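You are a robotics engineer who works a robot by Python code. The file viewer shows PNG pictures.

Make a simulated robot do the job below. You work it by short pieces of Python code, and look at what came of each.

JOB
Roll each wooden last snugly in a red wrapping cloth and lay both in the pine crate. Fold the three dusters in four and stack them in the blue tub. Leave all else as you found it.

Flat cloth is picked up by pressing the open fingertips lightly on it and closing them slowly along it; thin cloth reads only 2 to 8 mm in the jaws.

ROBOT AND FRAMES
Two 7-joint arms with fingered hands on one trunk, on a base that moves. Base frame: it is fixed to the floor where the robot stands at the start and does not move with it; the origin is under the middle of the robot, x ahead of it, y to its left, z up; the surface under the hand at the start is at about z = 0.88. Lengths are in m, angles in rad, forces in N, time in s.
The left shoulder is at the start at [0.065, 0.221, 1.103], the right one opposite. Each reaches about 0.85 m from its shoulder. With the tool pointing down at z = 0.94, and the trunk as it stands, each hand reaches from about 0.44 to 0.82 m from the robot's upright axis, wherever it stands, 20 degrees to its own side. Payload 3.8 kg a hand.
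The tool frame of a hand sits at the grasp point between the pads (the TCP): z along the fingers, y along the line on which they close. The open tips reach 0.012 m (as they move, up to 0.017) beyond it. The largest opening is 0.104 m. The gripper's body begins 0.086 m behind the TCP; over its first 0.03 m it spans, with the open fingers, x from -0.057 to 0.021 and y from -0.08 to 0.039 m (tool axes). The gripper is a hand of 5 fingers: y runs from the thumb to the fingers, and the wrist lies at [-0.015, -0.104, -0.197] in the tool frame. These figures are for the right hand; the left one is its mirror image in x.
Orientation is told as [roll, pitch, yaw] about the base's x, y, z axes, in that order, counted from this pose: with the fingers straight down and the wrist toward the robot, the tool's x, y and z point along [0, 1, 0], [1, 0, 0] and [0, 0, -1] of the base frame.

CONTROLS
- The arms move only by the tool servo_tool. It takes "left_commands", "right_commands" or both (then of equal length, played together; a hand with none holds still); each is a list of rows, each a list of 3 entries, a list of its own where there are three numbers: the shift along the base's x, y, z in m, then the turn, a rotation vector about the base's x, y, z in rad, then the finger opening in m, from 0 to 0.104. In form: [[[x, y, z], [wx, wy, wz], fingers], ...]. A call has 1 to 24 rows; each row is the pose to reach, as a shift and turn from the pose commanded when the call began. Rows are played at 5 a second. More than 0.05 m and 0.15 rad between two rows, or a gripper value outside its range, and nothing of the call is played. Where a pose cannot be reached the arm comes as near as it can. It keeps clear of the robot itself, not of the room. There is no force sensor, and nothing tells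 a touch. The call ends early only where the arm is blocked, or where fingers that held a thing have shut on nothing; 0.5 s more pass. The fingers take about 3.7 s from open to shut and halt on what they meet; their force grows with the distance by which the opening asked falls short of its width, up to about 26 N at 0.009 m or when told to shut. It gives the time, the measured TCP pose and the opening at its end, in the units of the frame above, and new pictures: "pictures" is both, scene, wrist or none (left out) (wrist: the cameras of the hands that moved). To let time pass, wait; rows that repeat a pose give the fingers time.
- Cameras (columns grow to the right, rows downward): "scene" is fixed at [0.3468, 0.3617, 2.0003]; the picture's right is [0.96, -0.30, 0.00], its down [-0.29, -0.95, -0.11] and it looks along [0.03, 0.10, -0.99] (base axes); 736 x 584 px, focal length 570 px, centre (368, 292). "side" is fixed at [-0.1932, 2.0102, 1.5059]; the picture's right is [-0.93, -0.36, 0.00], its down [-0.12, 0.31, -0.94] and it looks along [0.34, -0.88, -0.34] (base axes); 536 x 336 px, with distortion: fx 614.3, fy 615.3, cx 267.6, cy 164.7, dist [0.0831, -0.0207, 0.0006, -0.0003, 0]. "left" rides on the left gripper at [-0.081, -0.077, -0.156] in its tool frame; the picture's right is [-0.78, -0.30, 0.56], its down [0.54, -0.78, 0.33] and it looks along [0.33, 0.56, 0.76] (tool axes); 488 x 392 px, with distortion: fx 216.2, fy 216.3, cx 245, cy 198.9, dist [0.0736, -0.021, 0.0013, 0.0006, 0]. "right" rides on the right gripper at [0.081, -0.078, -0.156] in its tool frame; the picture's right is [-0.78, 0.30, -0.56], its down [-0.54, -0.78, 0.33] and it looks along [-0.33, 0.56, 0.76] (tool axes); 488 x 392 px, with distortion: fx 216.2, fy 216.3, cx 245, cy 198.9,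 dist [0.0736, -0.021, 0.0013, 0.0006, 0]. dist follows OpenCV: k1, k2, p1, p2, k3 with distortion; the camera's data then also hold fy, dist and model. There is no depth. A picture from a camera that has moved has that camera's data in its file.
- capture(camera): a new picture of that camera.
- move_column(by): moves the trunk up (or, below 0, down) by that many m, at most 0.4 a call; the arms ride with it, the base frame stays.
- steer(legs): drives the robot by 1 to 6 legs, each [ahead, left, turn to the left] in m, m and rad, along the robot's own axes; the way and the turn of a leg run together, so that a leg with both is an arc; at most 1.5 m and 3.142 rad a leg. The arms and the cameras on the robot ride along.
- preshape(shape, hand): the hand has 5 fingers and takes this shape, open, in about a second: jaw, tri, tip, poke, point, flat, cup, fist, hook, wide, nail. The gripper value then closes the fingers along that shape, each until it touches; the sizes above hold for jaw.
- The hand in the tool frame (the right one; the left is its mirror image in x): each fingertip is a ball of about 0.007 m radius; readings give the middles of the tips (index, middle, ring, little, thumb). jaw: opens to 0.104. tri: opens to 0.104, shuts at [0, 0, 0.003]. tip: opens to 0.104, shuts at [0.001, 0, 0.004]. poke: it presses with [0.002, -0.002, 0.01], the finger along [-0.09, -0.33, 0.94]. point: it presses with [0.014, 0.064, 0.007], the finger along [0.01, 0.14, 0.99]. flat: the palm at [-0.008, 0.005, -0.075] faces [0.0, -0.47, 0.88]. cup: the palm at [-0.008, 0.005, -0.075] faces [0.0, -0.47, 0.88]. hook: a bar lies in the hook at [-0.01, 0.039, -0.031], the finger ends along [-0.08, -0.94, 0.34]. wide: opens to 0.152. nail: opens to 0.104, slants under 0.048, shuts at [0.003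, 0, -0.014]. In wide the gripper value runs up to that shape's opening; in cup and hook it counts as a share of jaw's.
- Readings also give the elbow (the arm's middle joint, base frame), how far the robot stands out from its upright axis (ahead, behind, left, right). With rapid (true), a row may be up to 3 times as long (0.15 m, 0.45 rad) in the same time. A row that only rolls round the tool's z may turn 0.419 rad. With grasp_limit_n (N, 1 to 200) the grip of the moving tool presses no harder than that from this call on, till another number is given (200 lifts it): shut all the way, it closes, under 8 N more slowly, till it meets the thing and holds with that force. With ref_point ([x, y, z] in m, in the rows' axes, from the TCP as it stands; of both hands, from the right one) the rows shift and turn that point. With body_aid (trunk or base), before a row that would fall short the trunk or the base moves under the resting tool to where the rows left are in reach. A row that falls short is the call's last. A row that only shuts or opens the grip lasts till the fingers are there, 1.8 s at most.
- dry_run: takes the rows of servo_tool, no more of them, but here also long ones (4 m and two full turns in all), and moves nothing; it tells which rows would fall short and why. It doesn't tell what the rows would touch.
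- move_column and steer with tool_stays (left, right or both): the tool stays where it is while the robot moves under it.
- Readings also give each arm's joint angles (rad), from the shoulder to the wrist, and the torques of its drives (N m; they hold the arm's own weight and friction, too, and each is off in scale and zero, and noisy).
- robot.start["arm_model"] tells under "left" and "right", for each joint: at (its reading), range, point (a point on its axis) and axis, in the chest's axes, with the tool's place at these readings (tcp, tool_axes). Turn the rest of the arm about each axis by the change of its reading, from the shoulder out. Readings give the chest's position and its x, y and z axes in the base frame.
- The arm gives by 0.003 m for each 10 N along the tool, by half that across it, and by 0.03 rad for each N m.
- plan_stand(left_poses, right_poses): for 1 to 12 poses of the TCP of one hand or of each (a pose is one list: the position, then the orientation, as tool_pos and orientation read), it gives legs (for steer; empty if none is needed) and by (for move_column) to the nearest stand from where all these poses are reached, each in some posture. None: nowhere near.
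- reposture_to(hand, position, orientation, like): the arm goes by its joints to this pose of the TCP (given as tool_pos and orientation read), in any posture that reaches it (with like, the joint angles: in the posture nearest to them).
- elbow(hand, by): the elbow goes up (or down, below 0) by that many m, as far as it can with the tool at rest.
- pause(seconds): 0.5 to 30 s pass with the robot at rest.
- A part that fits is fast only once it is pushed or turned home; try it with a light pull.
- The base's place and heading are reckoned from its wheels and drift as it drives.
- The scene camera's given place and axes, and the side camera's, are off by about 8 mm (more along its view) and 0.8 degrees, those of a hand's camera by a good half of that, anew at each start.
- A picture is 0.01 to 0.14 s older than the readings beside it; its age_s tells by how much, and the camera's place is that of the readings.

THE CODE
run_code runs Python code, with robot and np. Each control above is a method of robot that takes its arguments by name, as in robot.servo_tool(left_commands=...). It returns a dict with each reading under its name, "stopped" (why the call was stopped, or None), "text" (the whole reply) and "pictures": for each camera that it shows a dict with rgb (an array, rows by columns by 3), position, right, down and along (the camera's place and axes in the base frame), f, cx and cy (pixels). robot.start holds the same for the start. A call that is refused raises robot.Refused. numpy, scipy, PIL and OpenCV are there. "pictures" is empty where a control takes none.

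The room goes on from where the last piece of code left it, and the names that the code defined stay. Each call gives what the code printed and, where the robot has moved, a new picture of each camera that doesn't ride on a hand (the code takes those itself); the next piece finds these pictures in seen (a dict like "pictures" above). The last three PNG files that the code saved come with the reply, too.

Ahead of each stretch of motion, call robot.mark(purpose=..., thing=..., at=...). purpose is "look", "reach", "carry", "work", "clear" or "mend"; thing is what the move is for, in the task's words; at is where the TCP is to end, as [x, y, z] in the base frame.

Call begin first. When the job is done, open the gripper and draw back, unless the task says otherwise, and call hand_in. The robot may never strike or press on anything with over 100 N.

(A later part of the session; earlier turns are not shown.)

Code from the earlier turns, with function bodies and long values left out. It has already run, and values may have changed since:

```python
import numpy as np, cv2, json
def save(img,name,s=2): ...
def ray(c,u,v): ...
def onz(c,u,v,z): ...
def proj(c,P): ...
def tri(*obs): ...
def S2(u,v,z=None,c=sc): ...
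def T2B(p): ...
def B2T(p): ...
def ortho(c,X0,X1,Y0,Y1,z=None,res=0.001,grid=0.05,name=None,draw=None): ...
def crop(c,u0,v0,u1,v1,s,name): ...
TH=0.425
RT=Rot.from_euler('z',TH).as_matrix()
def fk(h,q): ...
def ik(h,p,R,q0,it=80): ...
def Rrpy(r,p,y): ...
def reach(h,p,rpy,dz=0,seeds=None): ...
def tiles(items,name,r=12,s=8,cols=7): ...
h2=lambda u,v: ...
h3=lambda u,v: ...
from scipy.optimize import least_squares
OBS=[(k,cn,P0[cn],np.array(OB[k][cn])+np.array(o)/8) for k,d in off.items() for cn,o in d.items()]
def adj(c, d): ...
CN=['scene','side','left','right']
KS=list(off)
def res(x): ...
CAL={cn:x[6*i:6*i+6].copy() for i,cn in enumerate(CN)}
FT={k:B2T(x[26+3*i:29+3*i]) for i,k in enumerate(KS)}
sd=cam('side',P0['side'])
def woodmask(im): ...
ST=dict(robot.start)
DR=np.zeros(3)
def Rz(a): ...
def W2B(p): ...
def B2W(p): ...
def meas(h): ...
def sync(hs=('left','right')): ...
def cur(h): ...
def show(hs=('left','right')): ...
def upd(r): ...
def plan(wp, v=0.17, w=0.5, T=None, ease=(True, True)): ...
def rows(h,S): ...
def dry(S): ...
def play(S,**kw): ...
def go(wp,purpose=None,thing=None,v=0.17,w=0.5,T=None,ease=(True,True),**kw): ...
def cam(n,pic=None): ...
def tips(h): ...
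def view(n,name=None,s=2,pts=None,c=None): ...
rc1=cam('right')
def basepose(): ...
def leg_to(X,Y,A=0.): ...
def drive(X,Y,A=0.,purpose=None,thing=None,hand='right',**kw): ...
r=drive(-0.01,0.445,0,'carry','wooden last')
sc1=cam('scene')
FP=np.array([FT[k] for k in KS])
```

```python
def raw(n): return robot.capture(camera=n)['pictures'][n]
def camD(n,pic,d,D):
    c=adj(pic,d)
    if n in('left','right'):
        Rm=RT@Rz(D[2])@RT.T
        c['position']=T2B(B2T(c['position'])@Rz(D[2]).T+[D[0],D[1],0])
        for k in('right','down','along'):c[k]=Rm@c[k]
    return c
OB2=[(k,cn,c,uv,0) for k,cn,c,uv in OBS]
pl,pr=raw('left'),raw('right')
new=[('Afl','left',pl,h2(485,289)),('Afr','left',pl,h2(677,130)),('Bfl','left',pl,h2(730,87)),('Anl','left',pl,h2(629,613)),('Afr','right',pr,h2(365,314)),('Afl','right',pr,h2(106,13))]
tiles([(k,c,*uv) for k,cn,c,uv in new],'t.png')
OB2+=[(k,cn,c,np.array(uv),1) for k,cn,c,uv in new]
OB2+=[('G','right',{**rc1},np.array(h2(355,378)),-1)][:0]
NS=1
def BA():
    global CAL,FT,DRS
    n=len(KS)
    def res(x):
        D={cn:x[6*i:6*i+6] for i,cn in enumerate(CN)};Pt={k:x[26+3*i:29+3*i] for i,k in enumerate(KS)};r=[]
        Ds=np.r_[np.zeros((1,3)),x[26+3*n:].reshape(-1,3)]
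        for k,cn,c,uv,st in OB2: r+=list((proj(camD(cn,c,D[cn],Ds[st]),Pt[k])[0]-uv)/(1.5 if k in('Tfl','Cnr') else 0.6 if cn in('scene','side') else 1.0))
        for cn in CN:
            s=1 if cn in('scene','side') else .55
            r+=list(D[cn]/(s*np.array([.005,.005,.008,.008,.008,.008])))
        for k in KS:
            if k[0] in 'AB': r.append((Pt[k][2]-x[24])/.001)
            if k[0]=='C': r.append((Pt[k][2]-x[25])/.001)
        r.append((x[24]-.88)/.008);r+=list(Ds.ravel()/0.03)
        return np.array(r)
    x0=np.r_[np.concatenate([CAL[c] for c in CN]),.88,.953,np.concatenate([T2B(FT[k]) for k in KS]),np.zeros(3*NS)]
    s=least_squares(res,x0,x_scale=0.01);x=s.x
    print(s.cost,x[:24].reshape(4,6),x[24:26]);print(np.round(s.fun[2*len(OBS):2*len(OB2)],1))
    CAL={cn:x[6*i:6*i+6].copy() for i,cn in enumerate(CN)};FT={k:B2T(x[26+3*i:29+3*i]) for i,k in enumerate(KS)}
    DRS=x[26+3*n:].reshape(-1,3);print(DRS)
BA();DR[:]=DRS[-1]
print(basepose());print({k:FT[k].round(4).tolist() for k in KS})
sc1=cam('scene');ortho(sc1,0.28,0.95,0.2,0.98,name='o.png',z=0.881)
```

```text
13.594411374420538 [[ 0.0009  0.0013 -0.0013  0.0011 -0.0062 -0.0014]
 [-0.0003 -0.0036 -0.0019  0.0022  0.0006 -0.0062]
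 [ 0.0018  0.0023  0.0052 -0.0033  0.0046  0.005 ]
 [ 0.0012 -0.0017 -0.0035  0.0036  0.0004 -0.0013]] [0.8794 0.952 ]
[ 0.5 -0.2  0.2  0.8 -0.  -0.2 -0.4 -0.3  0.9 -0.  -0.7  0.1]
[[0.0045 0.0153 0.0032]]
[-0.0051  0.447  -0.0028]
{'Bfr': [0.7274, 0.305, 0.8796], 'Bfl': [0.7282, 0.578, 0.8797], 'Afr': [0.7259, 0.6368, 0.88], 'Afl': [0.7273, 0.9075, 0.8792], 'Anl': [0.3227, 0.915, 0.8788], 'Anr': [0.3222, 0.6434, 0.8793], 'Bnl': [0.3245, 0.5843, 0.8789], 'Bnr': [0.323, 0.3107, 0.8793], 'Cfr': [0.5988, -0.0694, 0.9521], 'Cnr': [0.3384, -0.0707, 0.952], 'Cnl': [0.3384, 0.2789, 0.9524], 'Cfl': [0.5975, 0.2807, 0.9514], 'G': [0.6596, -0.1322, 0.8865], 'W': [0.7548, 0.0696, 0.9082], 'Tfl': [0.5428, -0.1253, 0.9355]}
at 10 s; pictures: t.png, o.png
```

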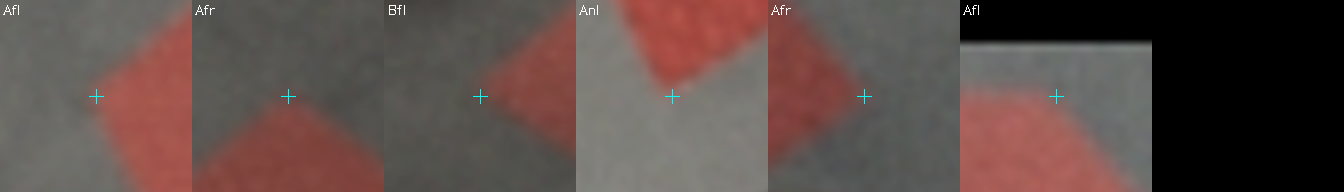

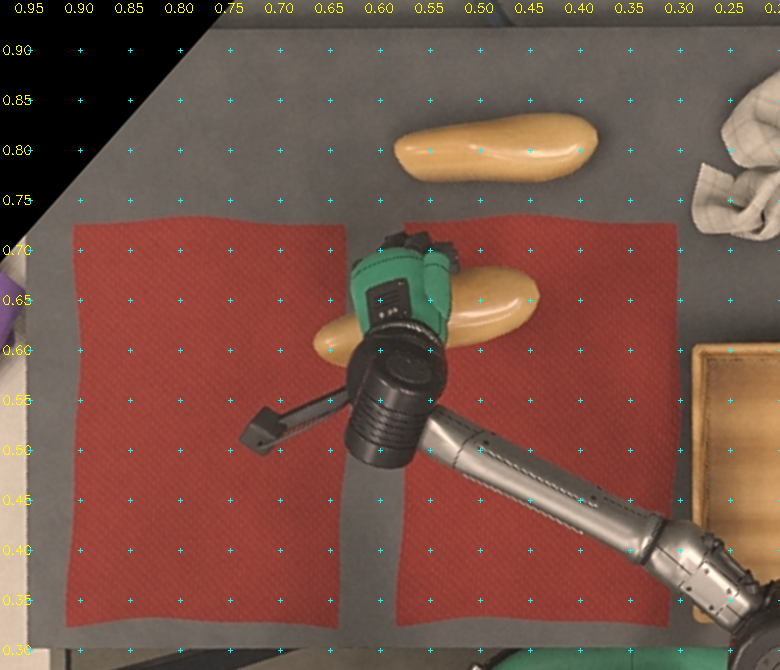

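```python
print(meas('right'))
ortho(sc1,0.52,0.70,0.36,0.64,name='o.png',z=1.026,res=.0003,draw=tips('right'))
ortho(sc1,0.72,0.88,0.34,0.62,name='o2.png',z=0.90,res=.0003)
crop(cam('side'),215,110,300,195,10,'c.png')
```

```text
[ 0.611   0.5141  1.0296  0.002  -0.003   0.3272]
at 10 s; pictures: o.png, o2.png, c.png
```

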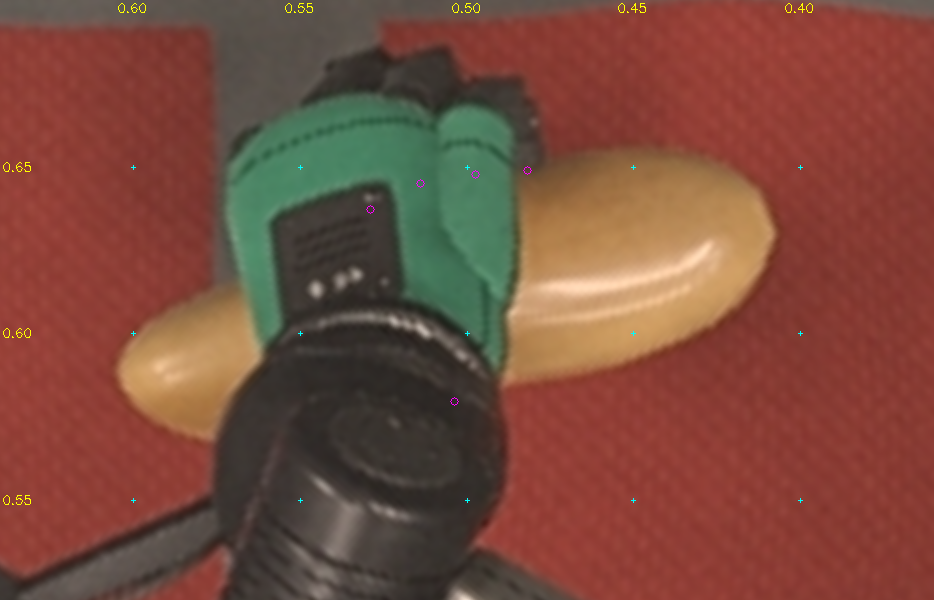

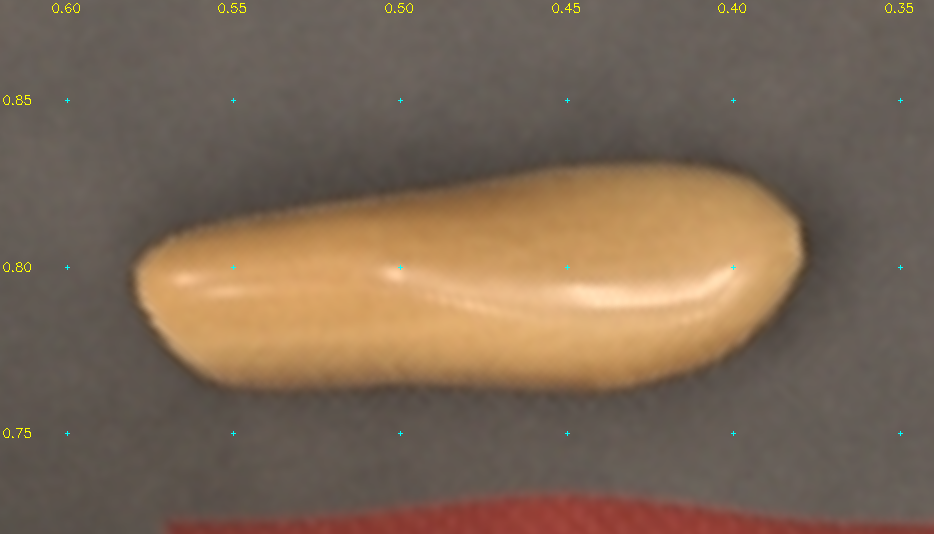

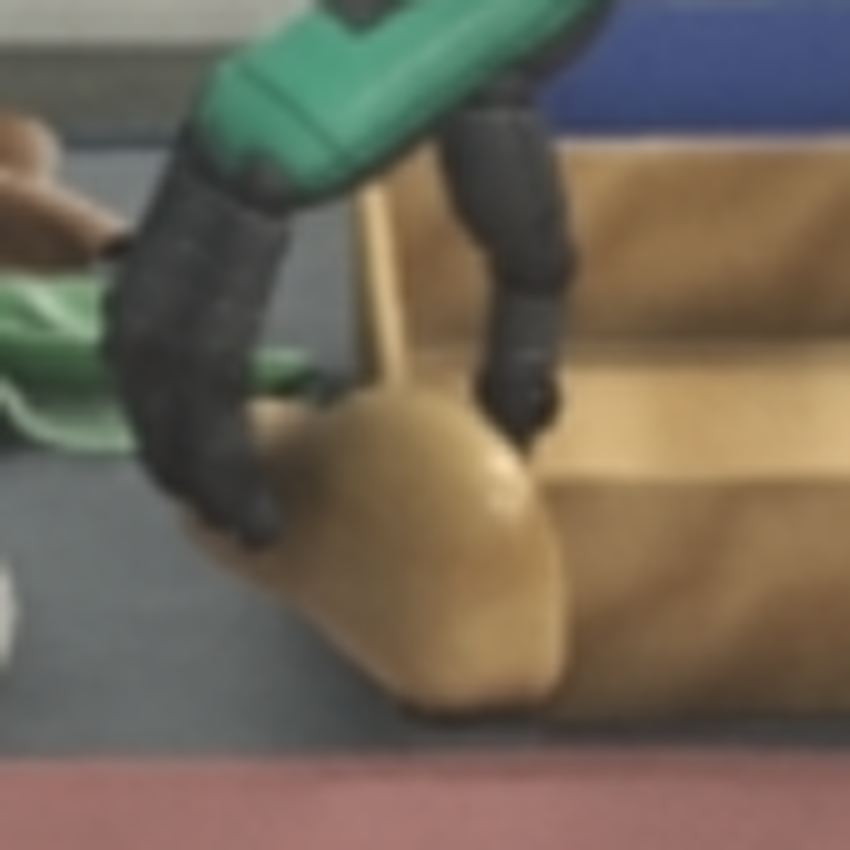

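```python
ZT=0.879
wp={'right':[[0.587,0.456,0.96,0,0.04,0.14,0.04],[0.583,0.450,0.909,0,0.05,0.115,0.04]]}
dry(plan(wp))
go(wp,'carry','wooden last',v=[0.13,0.06])
show(['right']);view('right','r.png');crop(cam('side'),195,130,315,230,8,'c.png')
```

```text
DRY 5 every row is in reach
right fingertips at the last pose, as now bent (base frame): [[0.371, 0.654, 0.904], [0.382, 0.641, 0.904], [0.388, 0.626, 0.908], [0.394, 0.611, 0.92], [0.32, 0.617, 0.908]]
t 11.9 stopped None base [-0.1856, 0.3901, 0.419] chest [-0.162, 0.4, 1.1104]
right [0.5826 0.4512 0.9095 0.     0.047  0.1192] cmd [0.583 0.45  0.909 0.    0.05  0.115 0.04 ] w 0.0456 
   q [1.895, 0.414, -1.703, 1.602, -2.004, 1.218, -1.963] tau [19.3, 0.06, 8.15, -1.0, -0.84, -0.27, -0.12] elb [0.3365 0.1348 1.1349]
at 12 s; pictures: scene, side, r.png, c.png
```

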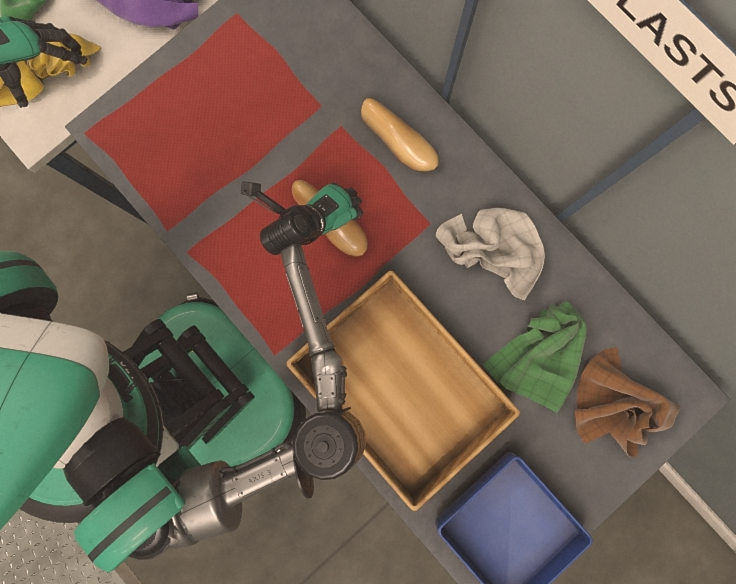

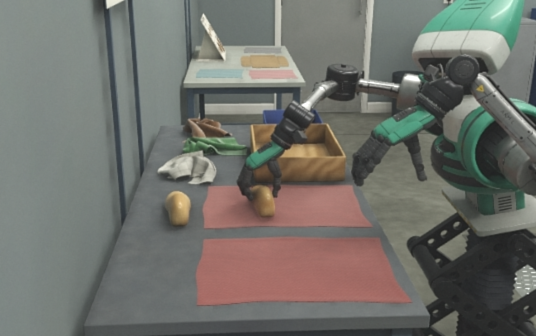

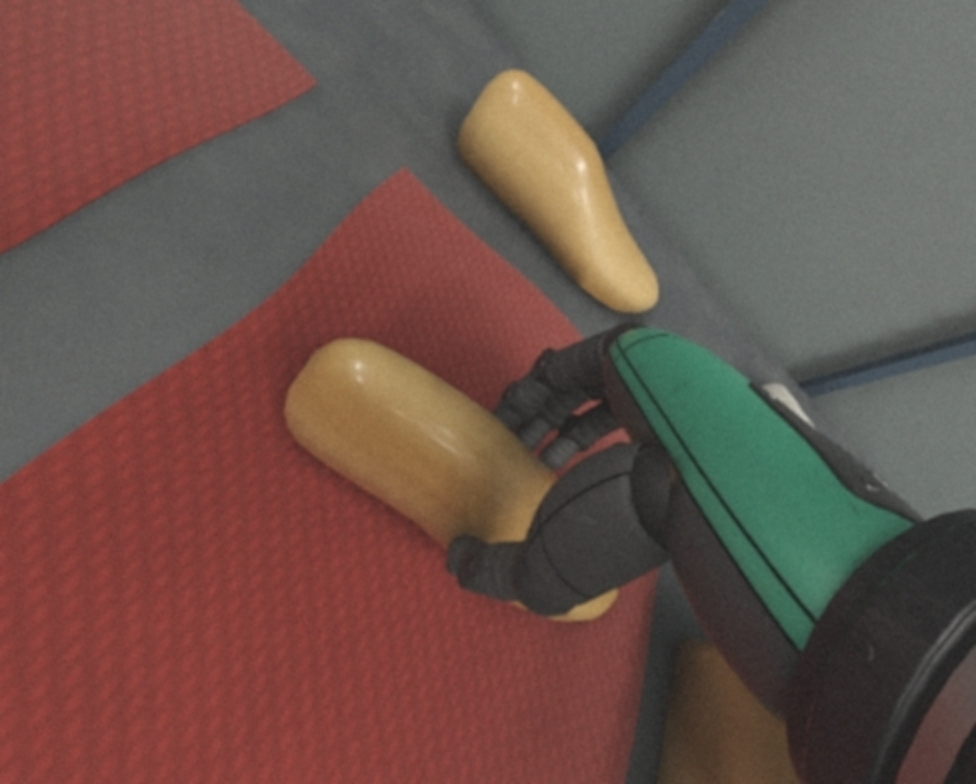

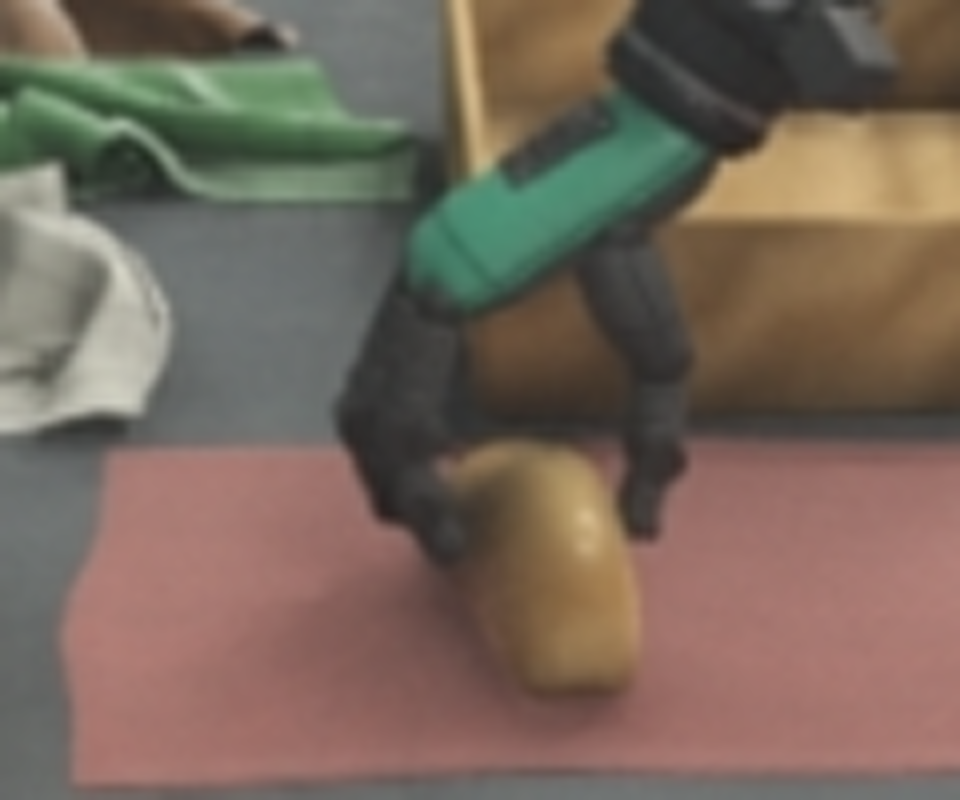

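```python
wl=[[None]*7,[0.45,0.83,1.10,0,-0.05,-0.05,0.104],[0.66,0.66,1.04,0,-0.2,-0.05,0.09],[0.785,0.485,0.975,0,-0.3,0.05,0.084]]
go({'right':[[None,None,0.908,None,None,None,0.076]]},'clear','wooden last',T=[0.8])
wp={'right':[[0.583,0.447,0.97,0,0.05,0.115,0.076],[0.58,0.35,1.02,0,0.0,0.25,0.06],[0.58,0.25,1.03,0,0,0.35,0.045],[0.58,0.24,1.03,0,0,0.35,0.045]],
 'left':[[0.43,0.85,1.11,0,-0.03,-0.02,0.104],[0.58,0.76,1.07,0,-0.15,-0.04,0.098],[0.73,0.58,1.02,0,-0.25,0.0,0.088],[0.785,0.485,0.975,0,-0.3,0.05,0.084]]}
S=plan(wp,v=0.2);dry(S)
dry(plan({'left':wp['left']+[[0.795,0.482,0.906]]}))
```

```text
DRY 16 left hand would fall short: row 13, 14, 15, 16 (row 13: joint 1, 2 at its end (1 is at the shoulder); short by 0.015 m and 0.0 rad; another posture of the arm reaches the last pose; with body_aid the robot looks for a place from which the rows are in reach)
left fingertips at the last pose, as now bent (base frame): [[0.572, 0.769, 0.99], [0.565, 0.785, 0.989], [0.557, 0.8, 0.993], [0.543, 0.809, 1.01], [0.469, 0.723, 0.956]]
right fingertips at the last pose, as now bent (base frame): [[0.46, 0.477, 1.027], [0.472, 0.465, 1.027], [0.484, 0.454, 1.031], [0.494, 0.442, 1.044], [0.399, 0.409, 1.028]]
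DRY 20 left hand would fall short: row 15, 16, 17, 18, 19, 20 (row 15: joint 1, 2 at its end (1 is at the shoulder); short by 0.03 m and 0.017 rad; another posture of the arm reaches the last pose; with body_aid the robot looks for a place from which the rows are in reach)
left fingertips at the last pose, as now bent (base frame): [[0.582, 0.77, 0.921], [0.575, 0.786, 0.92], [0.568, 0.801, 0.924], [0.553, 0.811, 0.941], [0.48, 0.725, 0.887]]
at 14 s; pictures: scene, side
```

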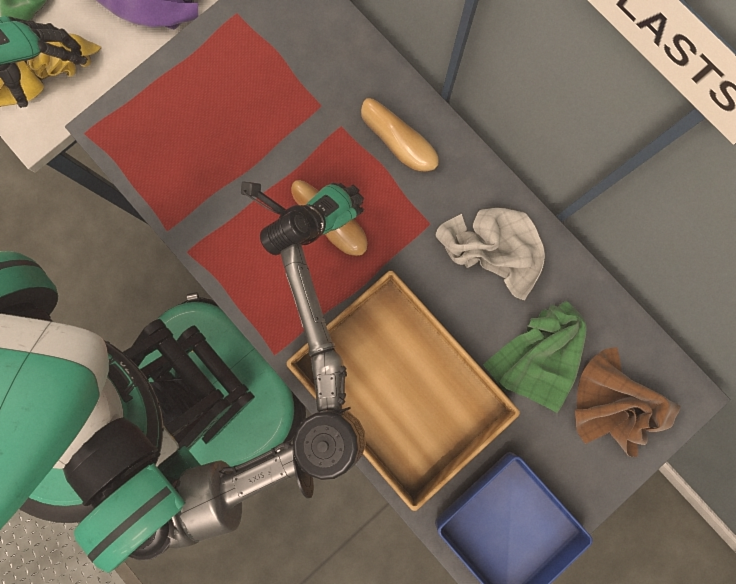

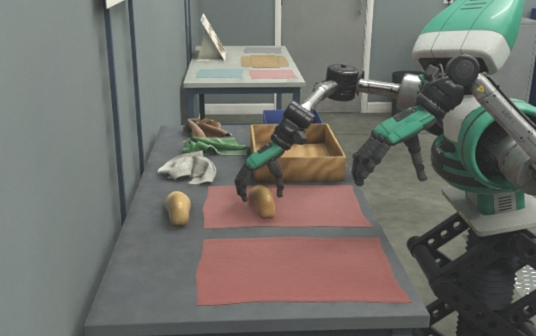

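```python
go({'right':wp['right'][:2]+[[0.58,0.24,1.03,0,0,0.35,0.045]]},'clear','wooden last',v=0.2)
show(['right'])
def chest():
    return B2W(ST['chest position']), Rz(DR[2]-TH)@np.array(ST['chest axes']).T
def ikW(h,s,q0):
    cp,ca=chest();return ik(h,ca.T@(np.array(s[:3])-cp),ca.T@Rrpy(*s[3:6]),q0)
def fkW(h,q):
    cp,ca=chest();p,R,pts,_=fk(h,q);return cp+ca@p,ca@R,pts@ca.T+cp
tgt=[0.72,0.56,1.04,0,-0.25,0.0]
for seed in ([1.8,0.4,1.6,1.3,1.9,-1.2,2.0],[1.4,0.3,1.2,1.0,1.5,-1.2,1.6]):
    q,e=ikW('left',tgt,seed);print(q,e,'elbow',fkW('left',q)[2][3])
    q2,e=ikW('left',[0.795,0.482,0.906,0,-0.3,0.05],q);print(q2,e)
    q0=np.array(ST['left_joint angles'])
    for a in np.linspace(0,1,7):
        p,R,pts=fkW('left',q0+(q-q0)*a);print('  ',p,R[:,2],pts[3])
sc1=cam('scene');ortho(sc1,0.28,0.95,0.2,0.98,name='o.png',z=0.90);
```

```text
t 15.9 stopped None base [-0.1856, 0.3901, 0.419] chest [-0.1621, 0.3999, 1.1097]
right [ 0.5795  0.2406  1.03    0.002  -0.004   0.3502] cmd [0.58  0.24  1.03  0.    0.    0.35  0.045] w 0.0456 
   q [2.019, 1.009, -1.534, 1.74, -1.648, 1.197, -2.717] tau [14.85, -1.69, 7.54, -0.94, -0.42, -0.47, -0.09] elb [ 0.2337 -0.0065  1.149 ]
[ 2.3136 -0.3614  2.5256  0.7647  0.8883  0.7487  2.9155] 0.06360134283793997 elbow [0.3102 0.58   1.2273]
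[ 2.1222 -0.3614  2.5256  0.753   0.6708  0.2925  2.962 ] 0.18132814379412365
   [0.3681 0.8711 1.1181] [ 0.0045 -0.0006 -1.0001] [0.0396 0.9597 1.0841]
   [0.2827 1.0364 1.3273] [ 0.9101 -0.3038 -0.2821] [0.0207 0.9396 0.9994]
   [0.0289 1.2389 1.2782] [0.5782 0.09   0.811 ] [0.0818 0.8959 0.9194]
   [-0.0274  1.3225  0.9239] [-0.4001  0.6437  0.6525] [0.1973 0.8321 0.9021]
   [0.2774 1.1946 0.6435] [-0.6033  0.7194 -0.3445] [0.3074 0.7535 0.9707]
   [0.6547 0.9023 0.7297] [-0.1639  0.3347 -0.928 ] [0.353  0.6668 1.0993]
   [0.7687 0.5751 1.0508] [ 0.1357 -0.0336 -0.9902] [0.3102 0.58   1.2273]
[ 1.2748 -0.3614  0.2325  1.3209  2.7914  1.4427  2.962 ] 0.02547597460397904 elbow [0.3161 0.5703 0.9981]
[ 1.3588 -0.3614  0.4749  0.6889  2.739   0.8221  2.962 ] 0.0694454036925858
   [0.3681 0.8711 1.1181] [ 0.0045 -0.0006 -1.0001] [0.0396 0.9597 1.0841]
   [0.4105 0.903  1.2002] [ 0.5341 -0.699  -0.4757] [0.0135 0.9396 1.0023]
   [0.3951 1.0303 1.2694] [ 0.5554 -0.5627  0.6124] [0.04   0.8953 0.9183]
   [0.3916 1.1758 1.185 ] [0.069  0.3614 0.9299] [0.1117 0.83   0.8635]
   [0.5143 1.1624 1.0047] [-0.0724  0.9892  0.1283] [0.2034 0.7489 0.8598]
   [0.6923 0.9189 0.9374] [ 0.2308  0.6629 -0.7123] [0.2815 0.6595 0.9104]
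   [0.7206 0.5751 1.0395] [ 0.2506 -0.0044 -0.9682] [0.3161 0.5703 0.9981]
at 16 s; pictures: scene, side, o.png
```

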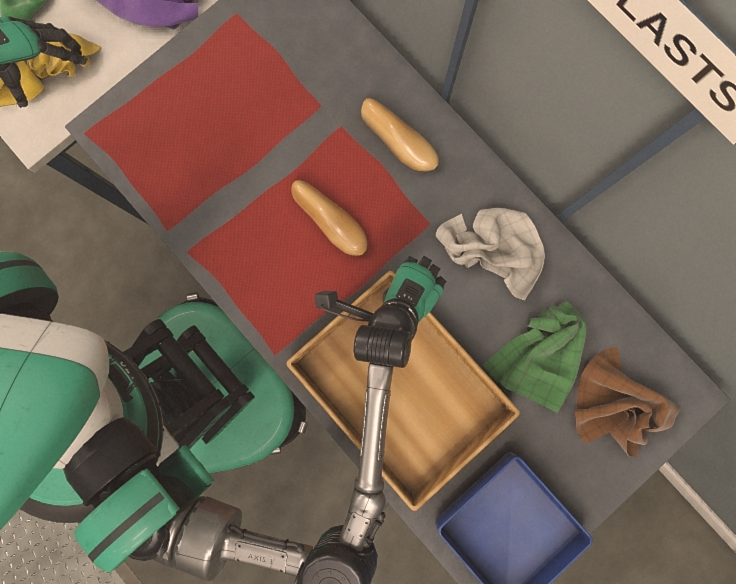

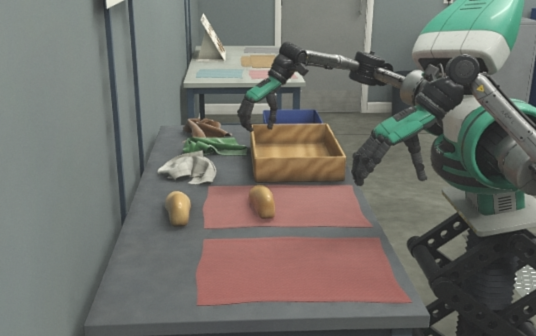

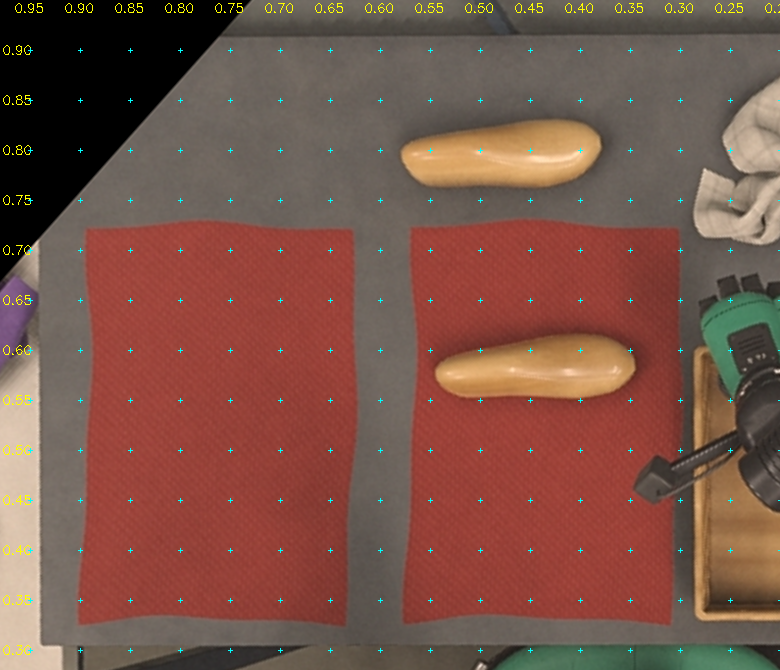

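```python
for tgt in ([0.72,0.56,1.04,0,-0.25,0.0],[0.6,0.72,1.08,0,-0.2,0.0]):
  for seed in ([1.8,0.4,-1.6,1.3,1.3,-1.2,0.9],):
    q,e=ikW('left',tgt,seed);print(q,e,'elbow',fkW('left',q)[2][3])
    q2,e=ikW('left',[0.795,0.482,0.906,0,-0.3,0.05],q);print(q2,e)
    q0=np.array(ST['left_joint angles'])
    for a in np.linspace(0,1,9):
        p,R,pts=fkW('left',q0+(q-q0)*a);print('  ',p,R[:,2],pts[3])
```

```text
[ 1.984   0.52   -1.602   1.3067  1.0539 -1.0873  0.9277] 0.0001665628593040586 elbow [0.3216 0.7866 1.1597]
[ 1.7434  0.0557 -1.6966  0.6738  0.8914 -0.8087  1.0174] 0.00017864677683592046
   [0.3681 0.8711 1.1181] [ 0.0045 -0.0006 -1.0001] [0.0396 0.9597 1.0841]
   [0.3965 0.9    1.0791] [ 0.0397 -0.2187 -0.9751] [0.0417 0.9546 1.044 ]
   [0.4406 0.8973 1.0319] [ 0.0661 -0.4139 -0.908 ] [0.0655 0.944  1.004 ]
   [0.4993 0.8556 0.9919] [ 0.0569 -0.5552 -0.8298] [0.1095 0.9272 0.9751]
   [0.5611 0.7796 0.9708] [ 0.0125 -0.6211 -0.7837] [0.1667 0.9046 0.9666]
   [0.6122 0.687  0.9691] [-0.0346 -0.5987 -0.8003] [0.2268 0.8773 0.9834]
   [0.6487 0.6038 0.9788] [-0.0329 -0.4828 -0.8752] [0.2784 0.8471 1.0251]
   [0.6808 0.5559 0.9972] [ 0.0608 -0.2773 -0.9589] [0.3121 0.8162 1.0866]
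   [0.7199 0.56   1.04  ] [ 0.2477 -0.0001 -0.9689] [0.3216 0.7866 1.1597]
[ 2.0763  1.1259 -1.5124  1.8052  1.2356 -1.2176  0.734 ] 0.00012512681552173693 elbow [0.2043 0.9181 1.1506]
[ 1.7347  0.0578 -1.6726  0.676   0.8711 -0.8152  1.012 ] 0.00032868548892188453
   [0.3681 0.8711 1.1181] [ 0.0045 -0.0006 -1.0001] [0.0396 0.9597 1.0841]
   [0.3955 0.8696 1.0984] [ 0.031  -0.1106 -0.9934] [0.052  0.9583 1.0636]
   [0.4283 0.8552 1.0809] [ 0.052  -0.203  -0.9779] [0.0729 0.9554 1.0471]
   [0.464  0.8284 1.0687] [ 0.0647 -0.2668 -0.9616] [0.1006 0.951  1.0383]
   [0.4991 0.7928 1.0628] [ 0.072  -0.2937 -0.9532] [0.1317 0.9451 1.04  ]
   [0.5304 0.7552 1.0622] [ 0.0822 -0.2788 -0.9569] [0.162  0.9381 1.0535]
   [0.557  0.7244 1.0648] [ 0.1046 -0.2215 -0.9696] [0.1867 0.9309 1.0781]
   [0.5799 0.71   1.0701] [ 0.1444 -0.1259 -0.9815] [0.2019 0.924  1.1117]
   [0.5999 0.72   1.08  ] [ 0.199  -0.     -0.9801] [0.2043 0.9181 1.1506]
at 16 s; pictures: none, as the robot has not moved
```

```python
def repost(h,s,like,purpose,thing):
    p=W2B(s[:3]).tolist();robot.mark(purpose=purpose,thing=thing,at=p)
    r=upd(robot.reposture_to(hand=h,position=p,orientation=[s[3],s[4],s[5]+TH-DR[2]],like=list(map(float,like))));sync([h]);print(r['stopped'])
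repost('left',[0.6,0.72,1.08,0,-0.2,0.0],q,'reach','wooden last');show(['left'])
wp={'left':[[0.73,0.56,1.03,0,-0.27,0.03,0.092],[0.788,0.484,0.975,0,-0.3,0.05,0.084]]}
r=dry(plan({'left':wp['left']+[[0.795,0.482,0.906]]}))
if 'every row is in reach' in r['text']:
    go(wp,'reach','wooden last',v=0.2);show(['left'])
    lc1=cam('left');view('left','l.png',pts=np.r_[tips('left'),[FT['Bfr'],FT['Bfl']]],c=lc1);ortho(lc1,0.70,0.88,0.28,0.62,name='o2.png',z=0.90,res=.0004)
```

```text
None
t 20.9 stopped None base [-0.1856, 0.3901, 0.419] chest [-0.1623, 0.3998, 1.1101]
left [ 0.6004  0.7206  1.0801  0.     -0.201  -0.0008] cmd [ 0.6004  0.7206  1.0801  0.     -0.201  -0.0008  0.104 ] w 0.1037 
   q [2.009, 1.124, -1.433, 1.803, 1.216, -1.241, 0.721] tau [13.29, -1.9, 8.13, -0.76, -0.68, 0.71, 0.02] elb [0.2069 0.9176 1.1439]
DRY 12 every row is in reach
left fingertips at the last pose, as now bent (base frame): [[0.583, 0.769, 0.92], [0.576, 0.785, 0.919], [0.568, 0.8, 0.924], [0.554, 0.809, 0.941], [0.48, 0.723, 0.887]]
t 23.3 stopped None base [-0.1857, 0.3901, 0.419] chest [-0.1622, 0.4001, 1.1098]
left [ 0.7872  0.4841  0.9749  0.002  -0.295   0.0462] cmd [ 0.788  0.484  0.975  0.    -0.3    0.05   0.084] w 0.0861 
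   q [1.813, 0.11, -1.559, 0.771, 0.885, -0.948, 0.93] tau [20.9, 0.63, 5.21, 0.33, -0.75, 0.64, 0.12] elb [0.3531 0.67   1.1169]
at 23 s; pictures: scene, side, l.png, o2.png
```

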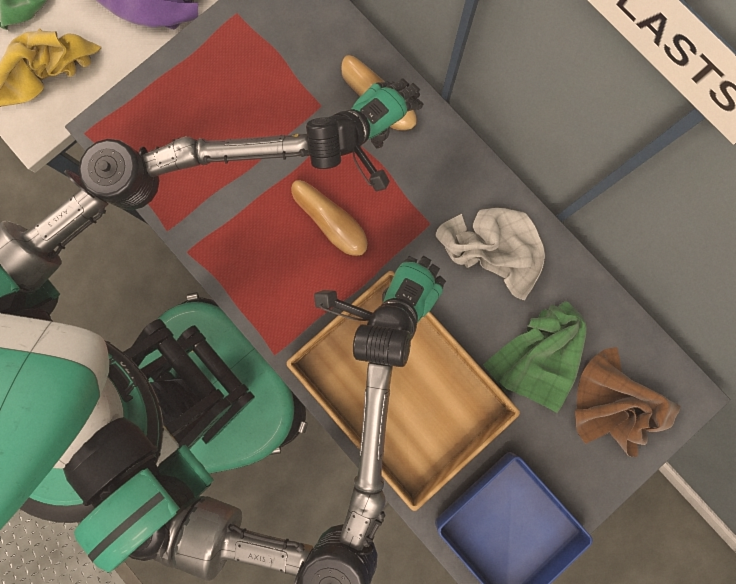

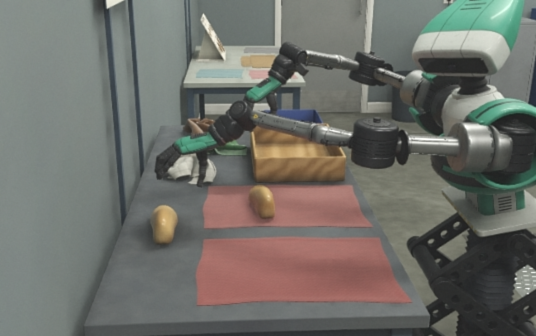

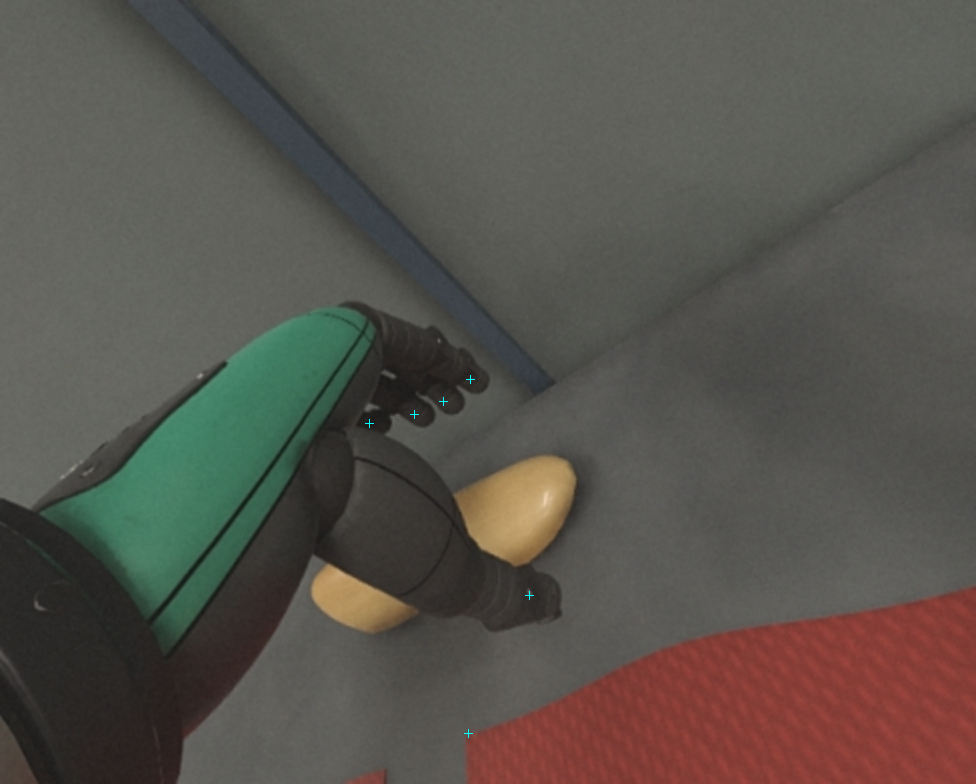

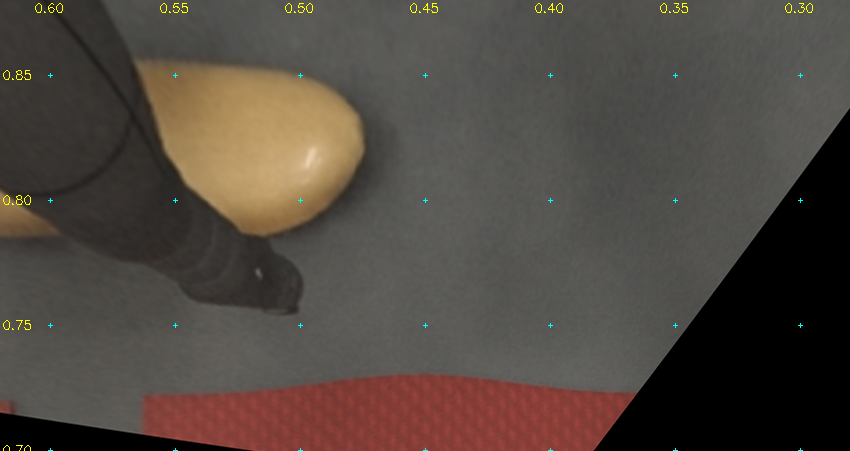

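```python
sc2=cam('scene');ortho(sc2,0.72,0.92,0.42,0.74,name='o2.png',z=0.90,res=.0004)
d=np.abs(sc2['rgb'].astype(int)-sc1['rgb'].astype(int)).sum(2);save(np.clip(d*2,0,255).astype('u1'),'d.png',1)
ortho(lc1,0.72,0.92,0.42,0.74,name='o.png',z=0.895,res=.0004);
```

```text
at 23 s; pictures: o2.png, d.png, o.png
```

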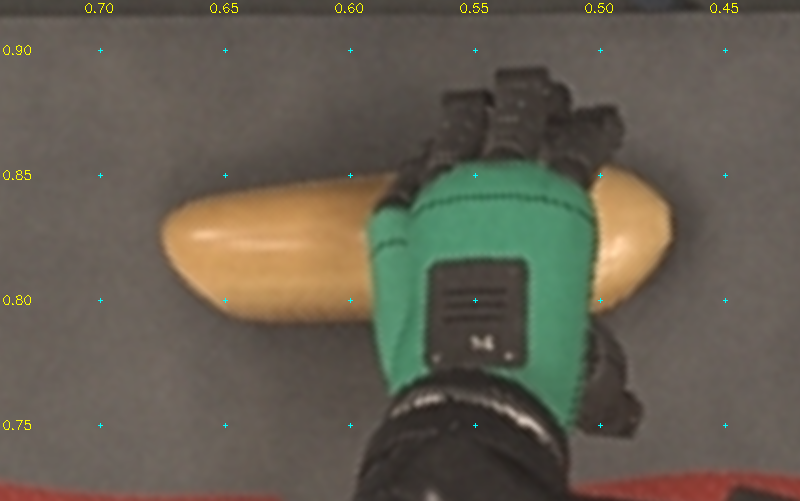

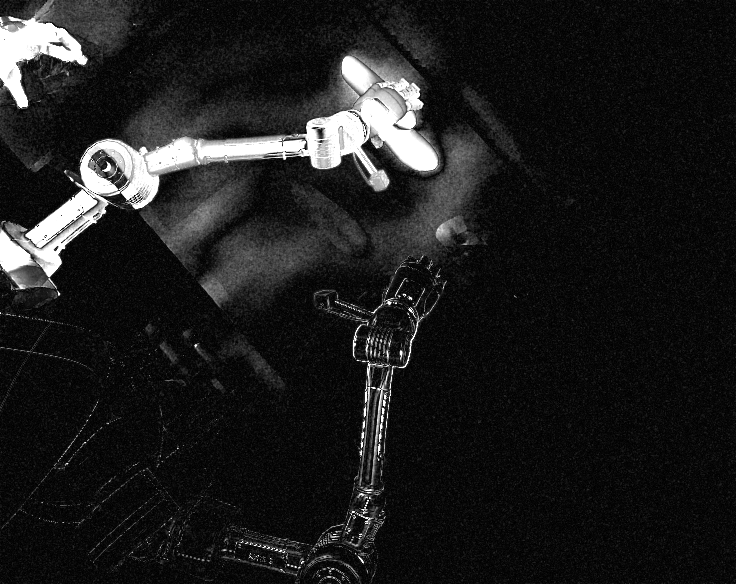

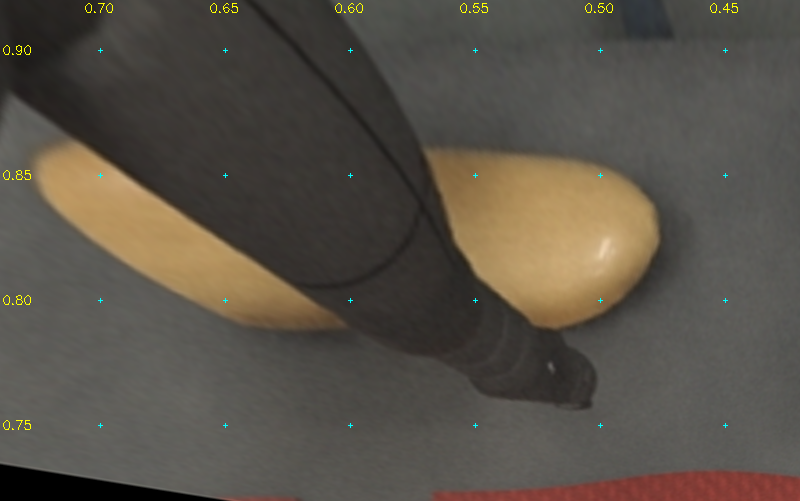

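```python
for pit in(-0.25,-0.3,-0.35,-0.42):
    r=dry(plan({'left':[[0.812,0.573,0.972,0,pit,0.04,0.084],[0.820,0.574,0.908]]}))
    if 'every row is in reach' in r['text']:break
print(pit)
go({'left':[[0.80,0.53,0.98,0,(pit-0.3)/2,0.04,0.084],[0.816,0.573,0.965,0,pit,0.04,0.084]]},'reach','wooden last',v=0.15);show(['left'])
lc1=cam('left');view('left','l.png',pts=tips('left'),c=lc1);ortho(cam('scene'),0.72,0.92,0.42,0.74,name='o2.png',z=0.90,res=.0004);
```

```text
DRY 5 every row is in reach
left fingertips at the last pose, as now bent (base frame): [[0.562, 0.86, 0.916], [0.554, 0.874, 0.916], [0.546, 0.888, 0.92], [0.535, 0.901, 0.935], [0.473, 0.822, 0.893]]
-0.25
t 25.4 stopped None base [-0.1857, 0.3901, 0.419] chest [-0.1619, 0.3996, 1.1098]
left [ 0.8157  0.5704  0.9654  0.     -0.251   0.0412] cmd [ 0.816  0.573  0.965  0.    -0.25   0.04   0.084] w 0.0845 
   q [1.778, 0.152, -1.456, 0.56, 1.014, -0.853, 0.609] tau [21.77, 0.11, 4.12, 0.72, -0.43, 0.73, 0.09] elb [0.353  0.6821 1.1098]
at 25 s; pictures: scene, side, l.png, o2.png
```

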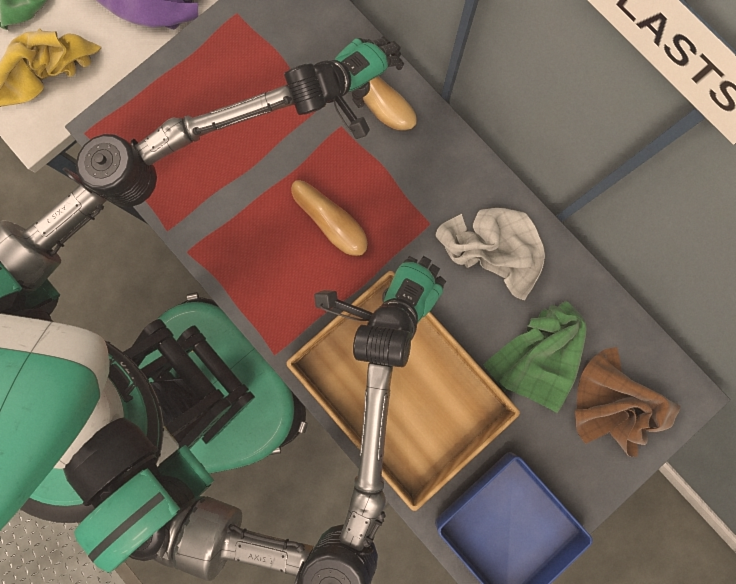

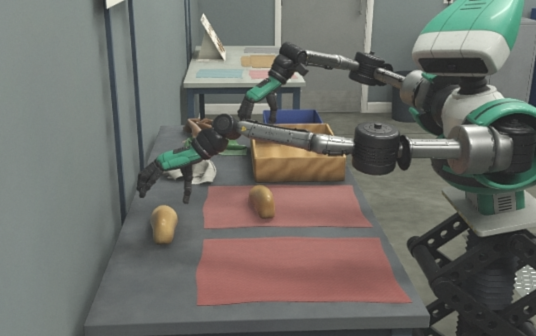

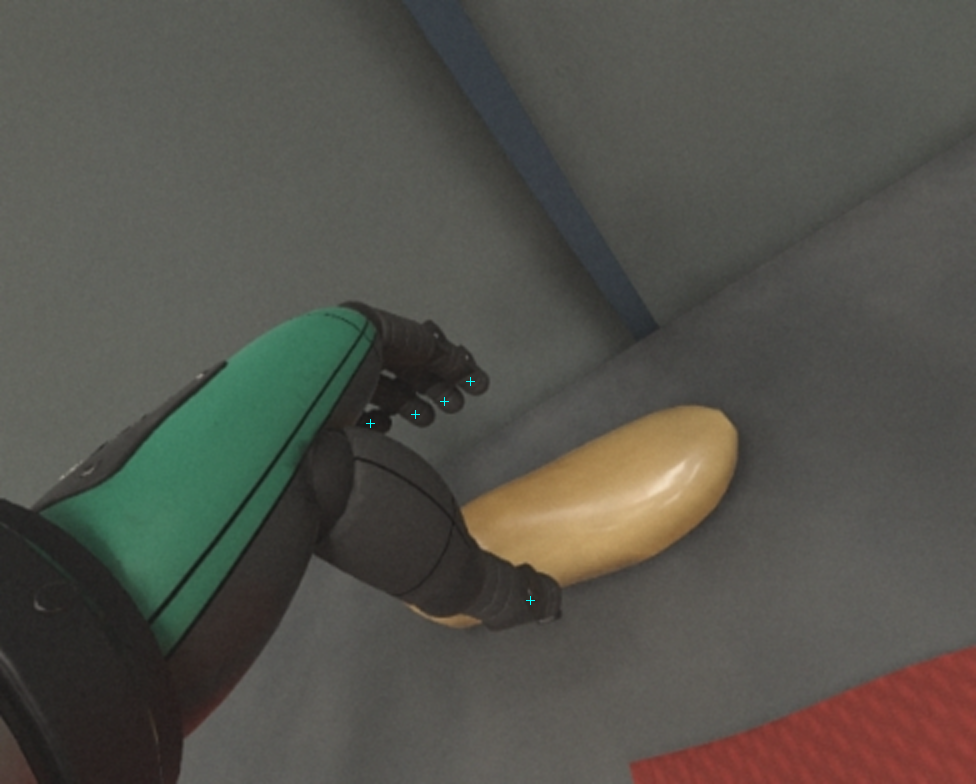

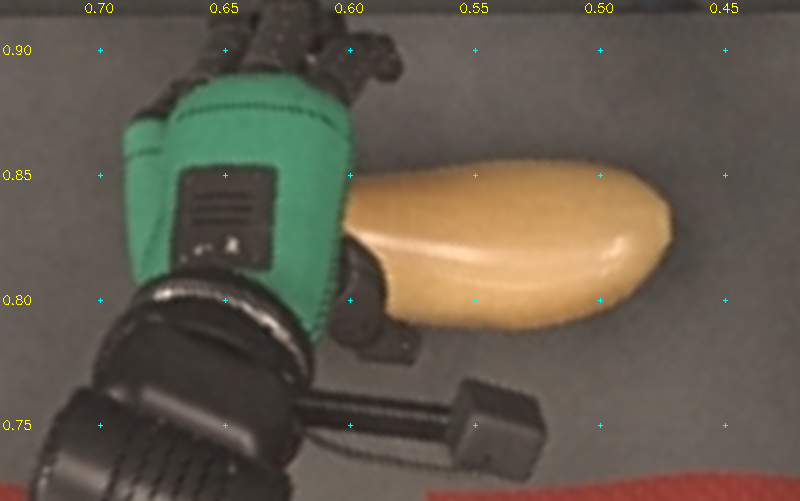

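```python
go({'left':[[0.821,0.574,0.904,0,-0.25,0.04,0.082]]},'reach','wooden last',v=0.08)
go({'left':[[None]*6+[0.035]]},T=[0.2],grasp_limit_n=16)
show(['left']);print(ST['left_fingertips']);view('left','l0.png')
go({'left':[[0.818,0.576,0.93],[0.76,0.64,0.975]]},'carry','wooden last',v=[0.08,0.16],ease=(True,False))
show(['left']);view('left','l.png');ortho(cam('scene'),0.66,0.86,0.49,0.79,name='o2.png',z=0.971,res=.0004,draw=tips('left'));
```

```text
t 28.0 stopped None base [-0.1856, 0.3901, 0.419] chest [-0.1619, 0.3998, 1.1098]
left [ 0.821   0.573   0.9046  0.     -0.249   0.0422] cmd [ 0.821  0.574  0.904  0.    -0.25   0.04   0.035] w 0.0508 
   q [1.682, 0.105, -1.45, 0.463, 0.974, -0.745, 0.606] tau [20.62, -1.0, 3.58, 0.72, -0.11, 0.48, 0.02] elb [0.3523 0.6681 1.082 ]
[[-0.0066, 0.0331, 0.0033], [0.0114, 0.0313, 0.0043], [0.0273, 0.0287, -0.0002], [0.0436, 0.0286, -0.0127], [-0.0006, -0.0343, 0.004]]
t 29.5 stopped None base [-0.1857, 0.3901, 0.419] chest [-0.1625, 0.4001, 1.1106]
left [ 0.7593  0.6389  0.9744 -0.002  -0.255   0.0432] cmd [ 0.76   0.64   0.975  0.    -0.25   0.04   0.035] w 0.0483 
   q [1.794, 0.585, -1.51, 1.169, 0.962, -0.949, 0.805] tau [21.43, -0.76, 8.22, -0.07, -0.75, 0.8, 0.02] elb [0.3186 0.8038 1.1129]
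at 29 s; pictures: scene, side, l0.png, l.png, o2.png
```

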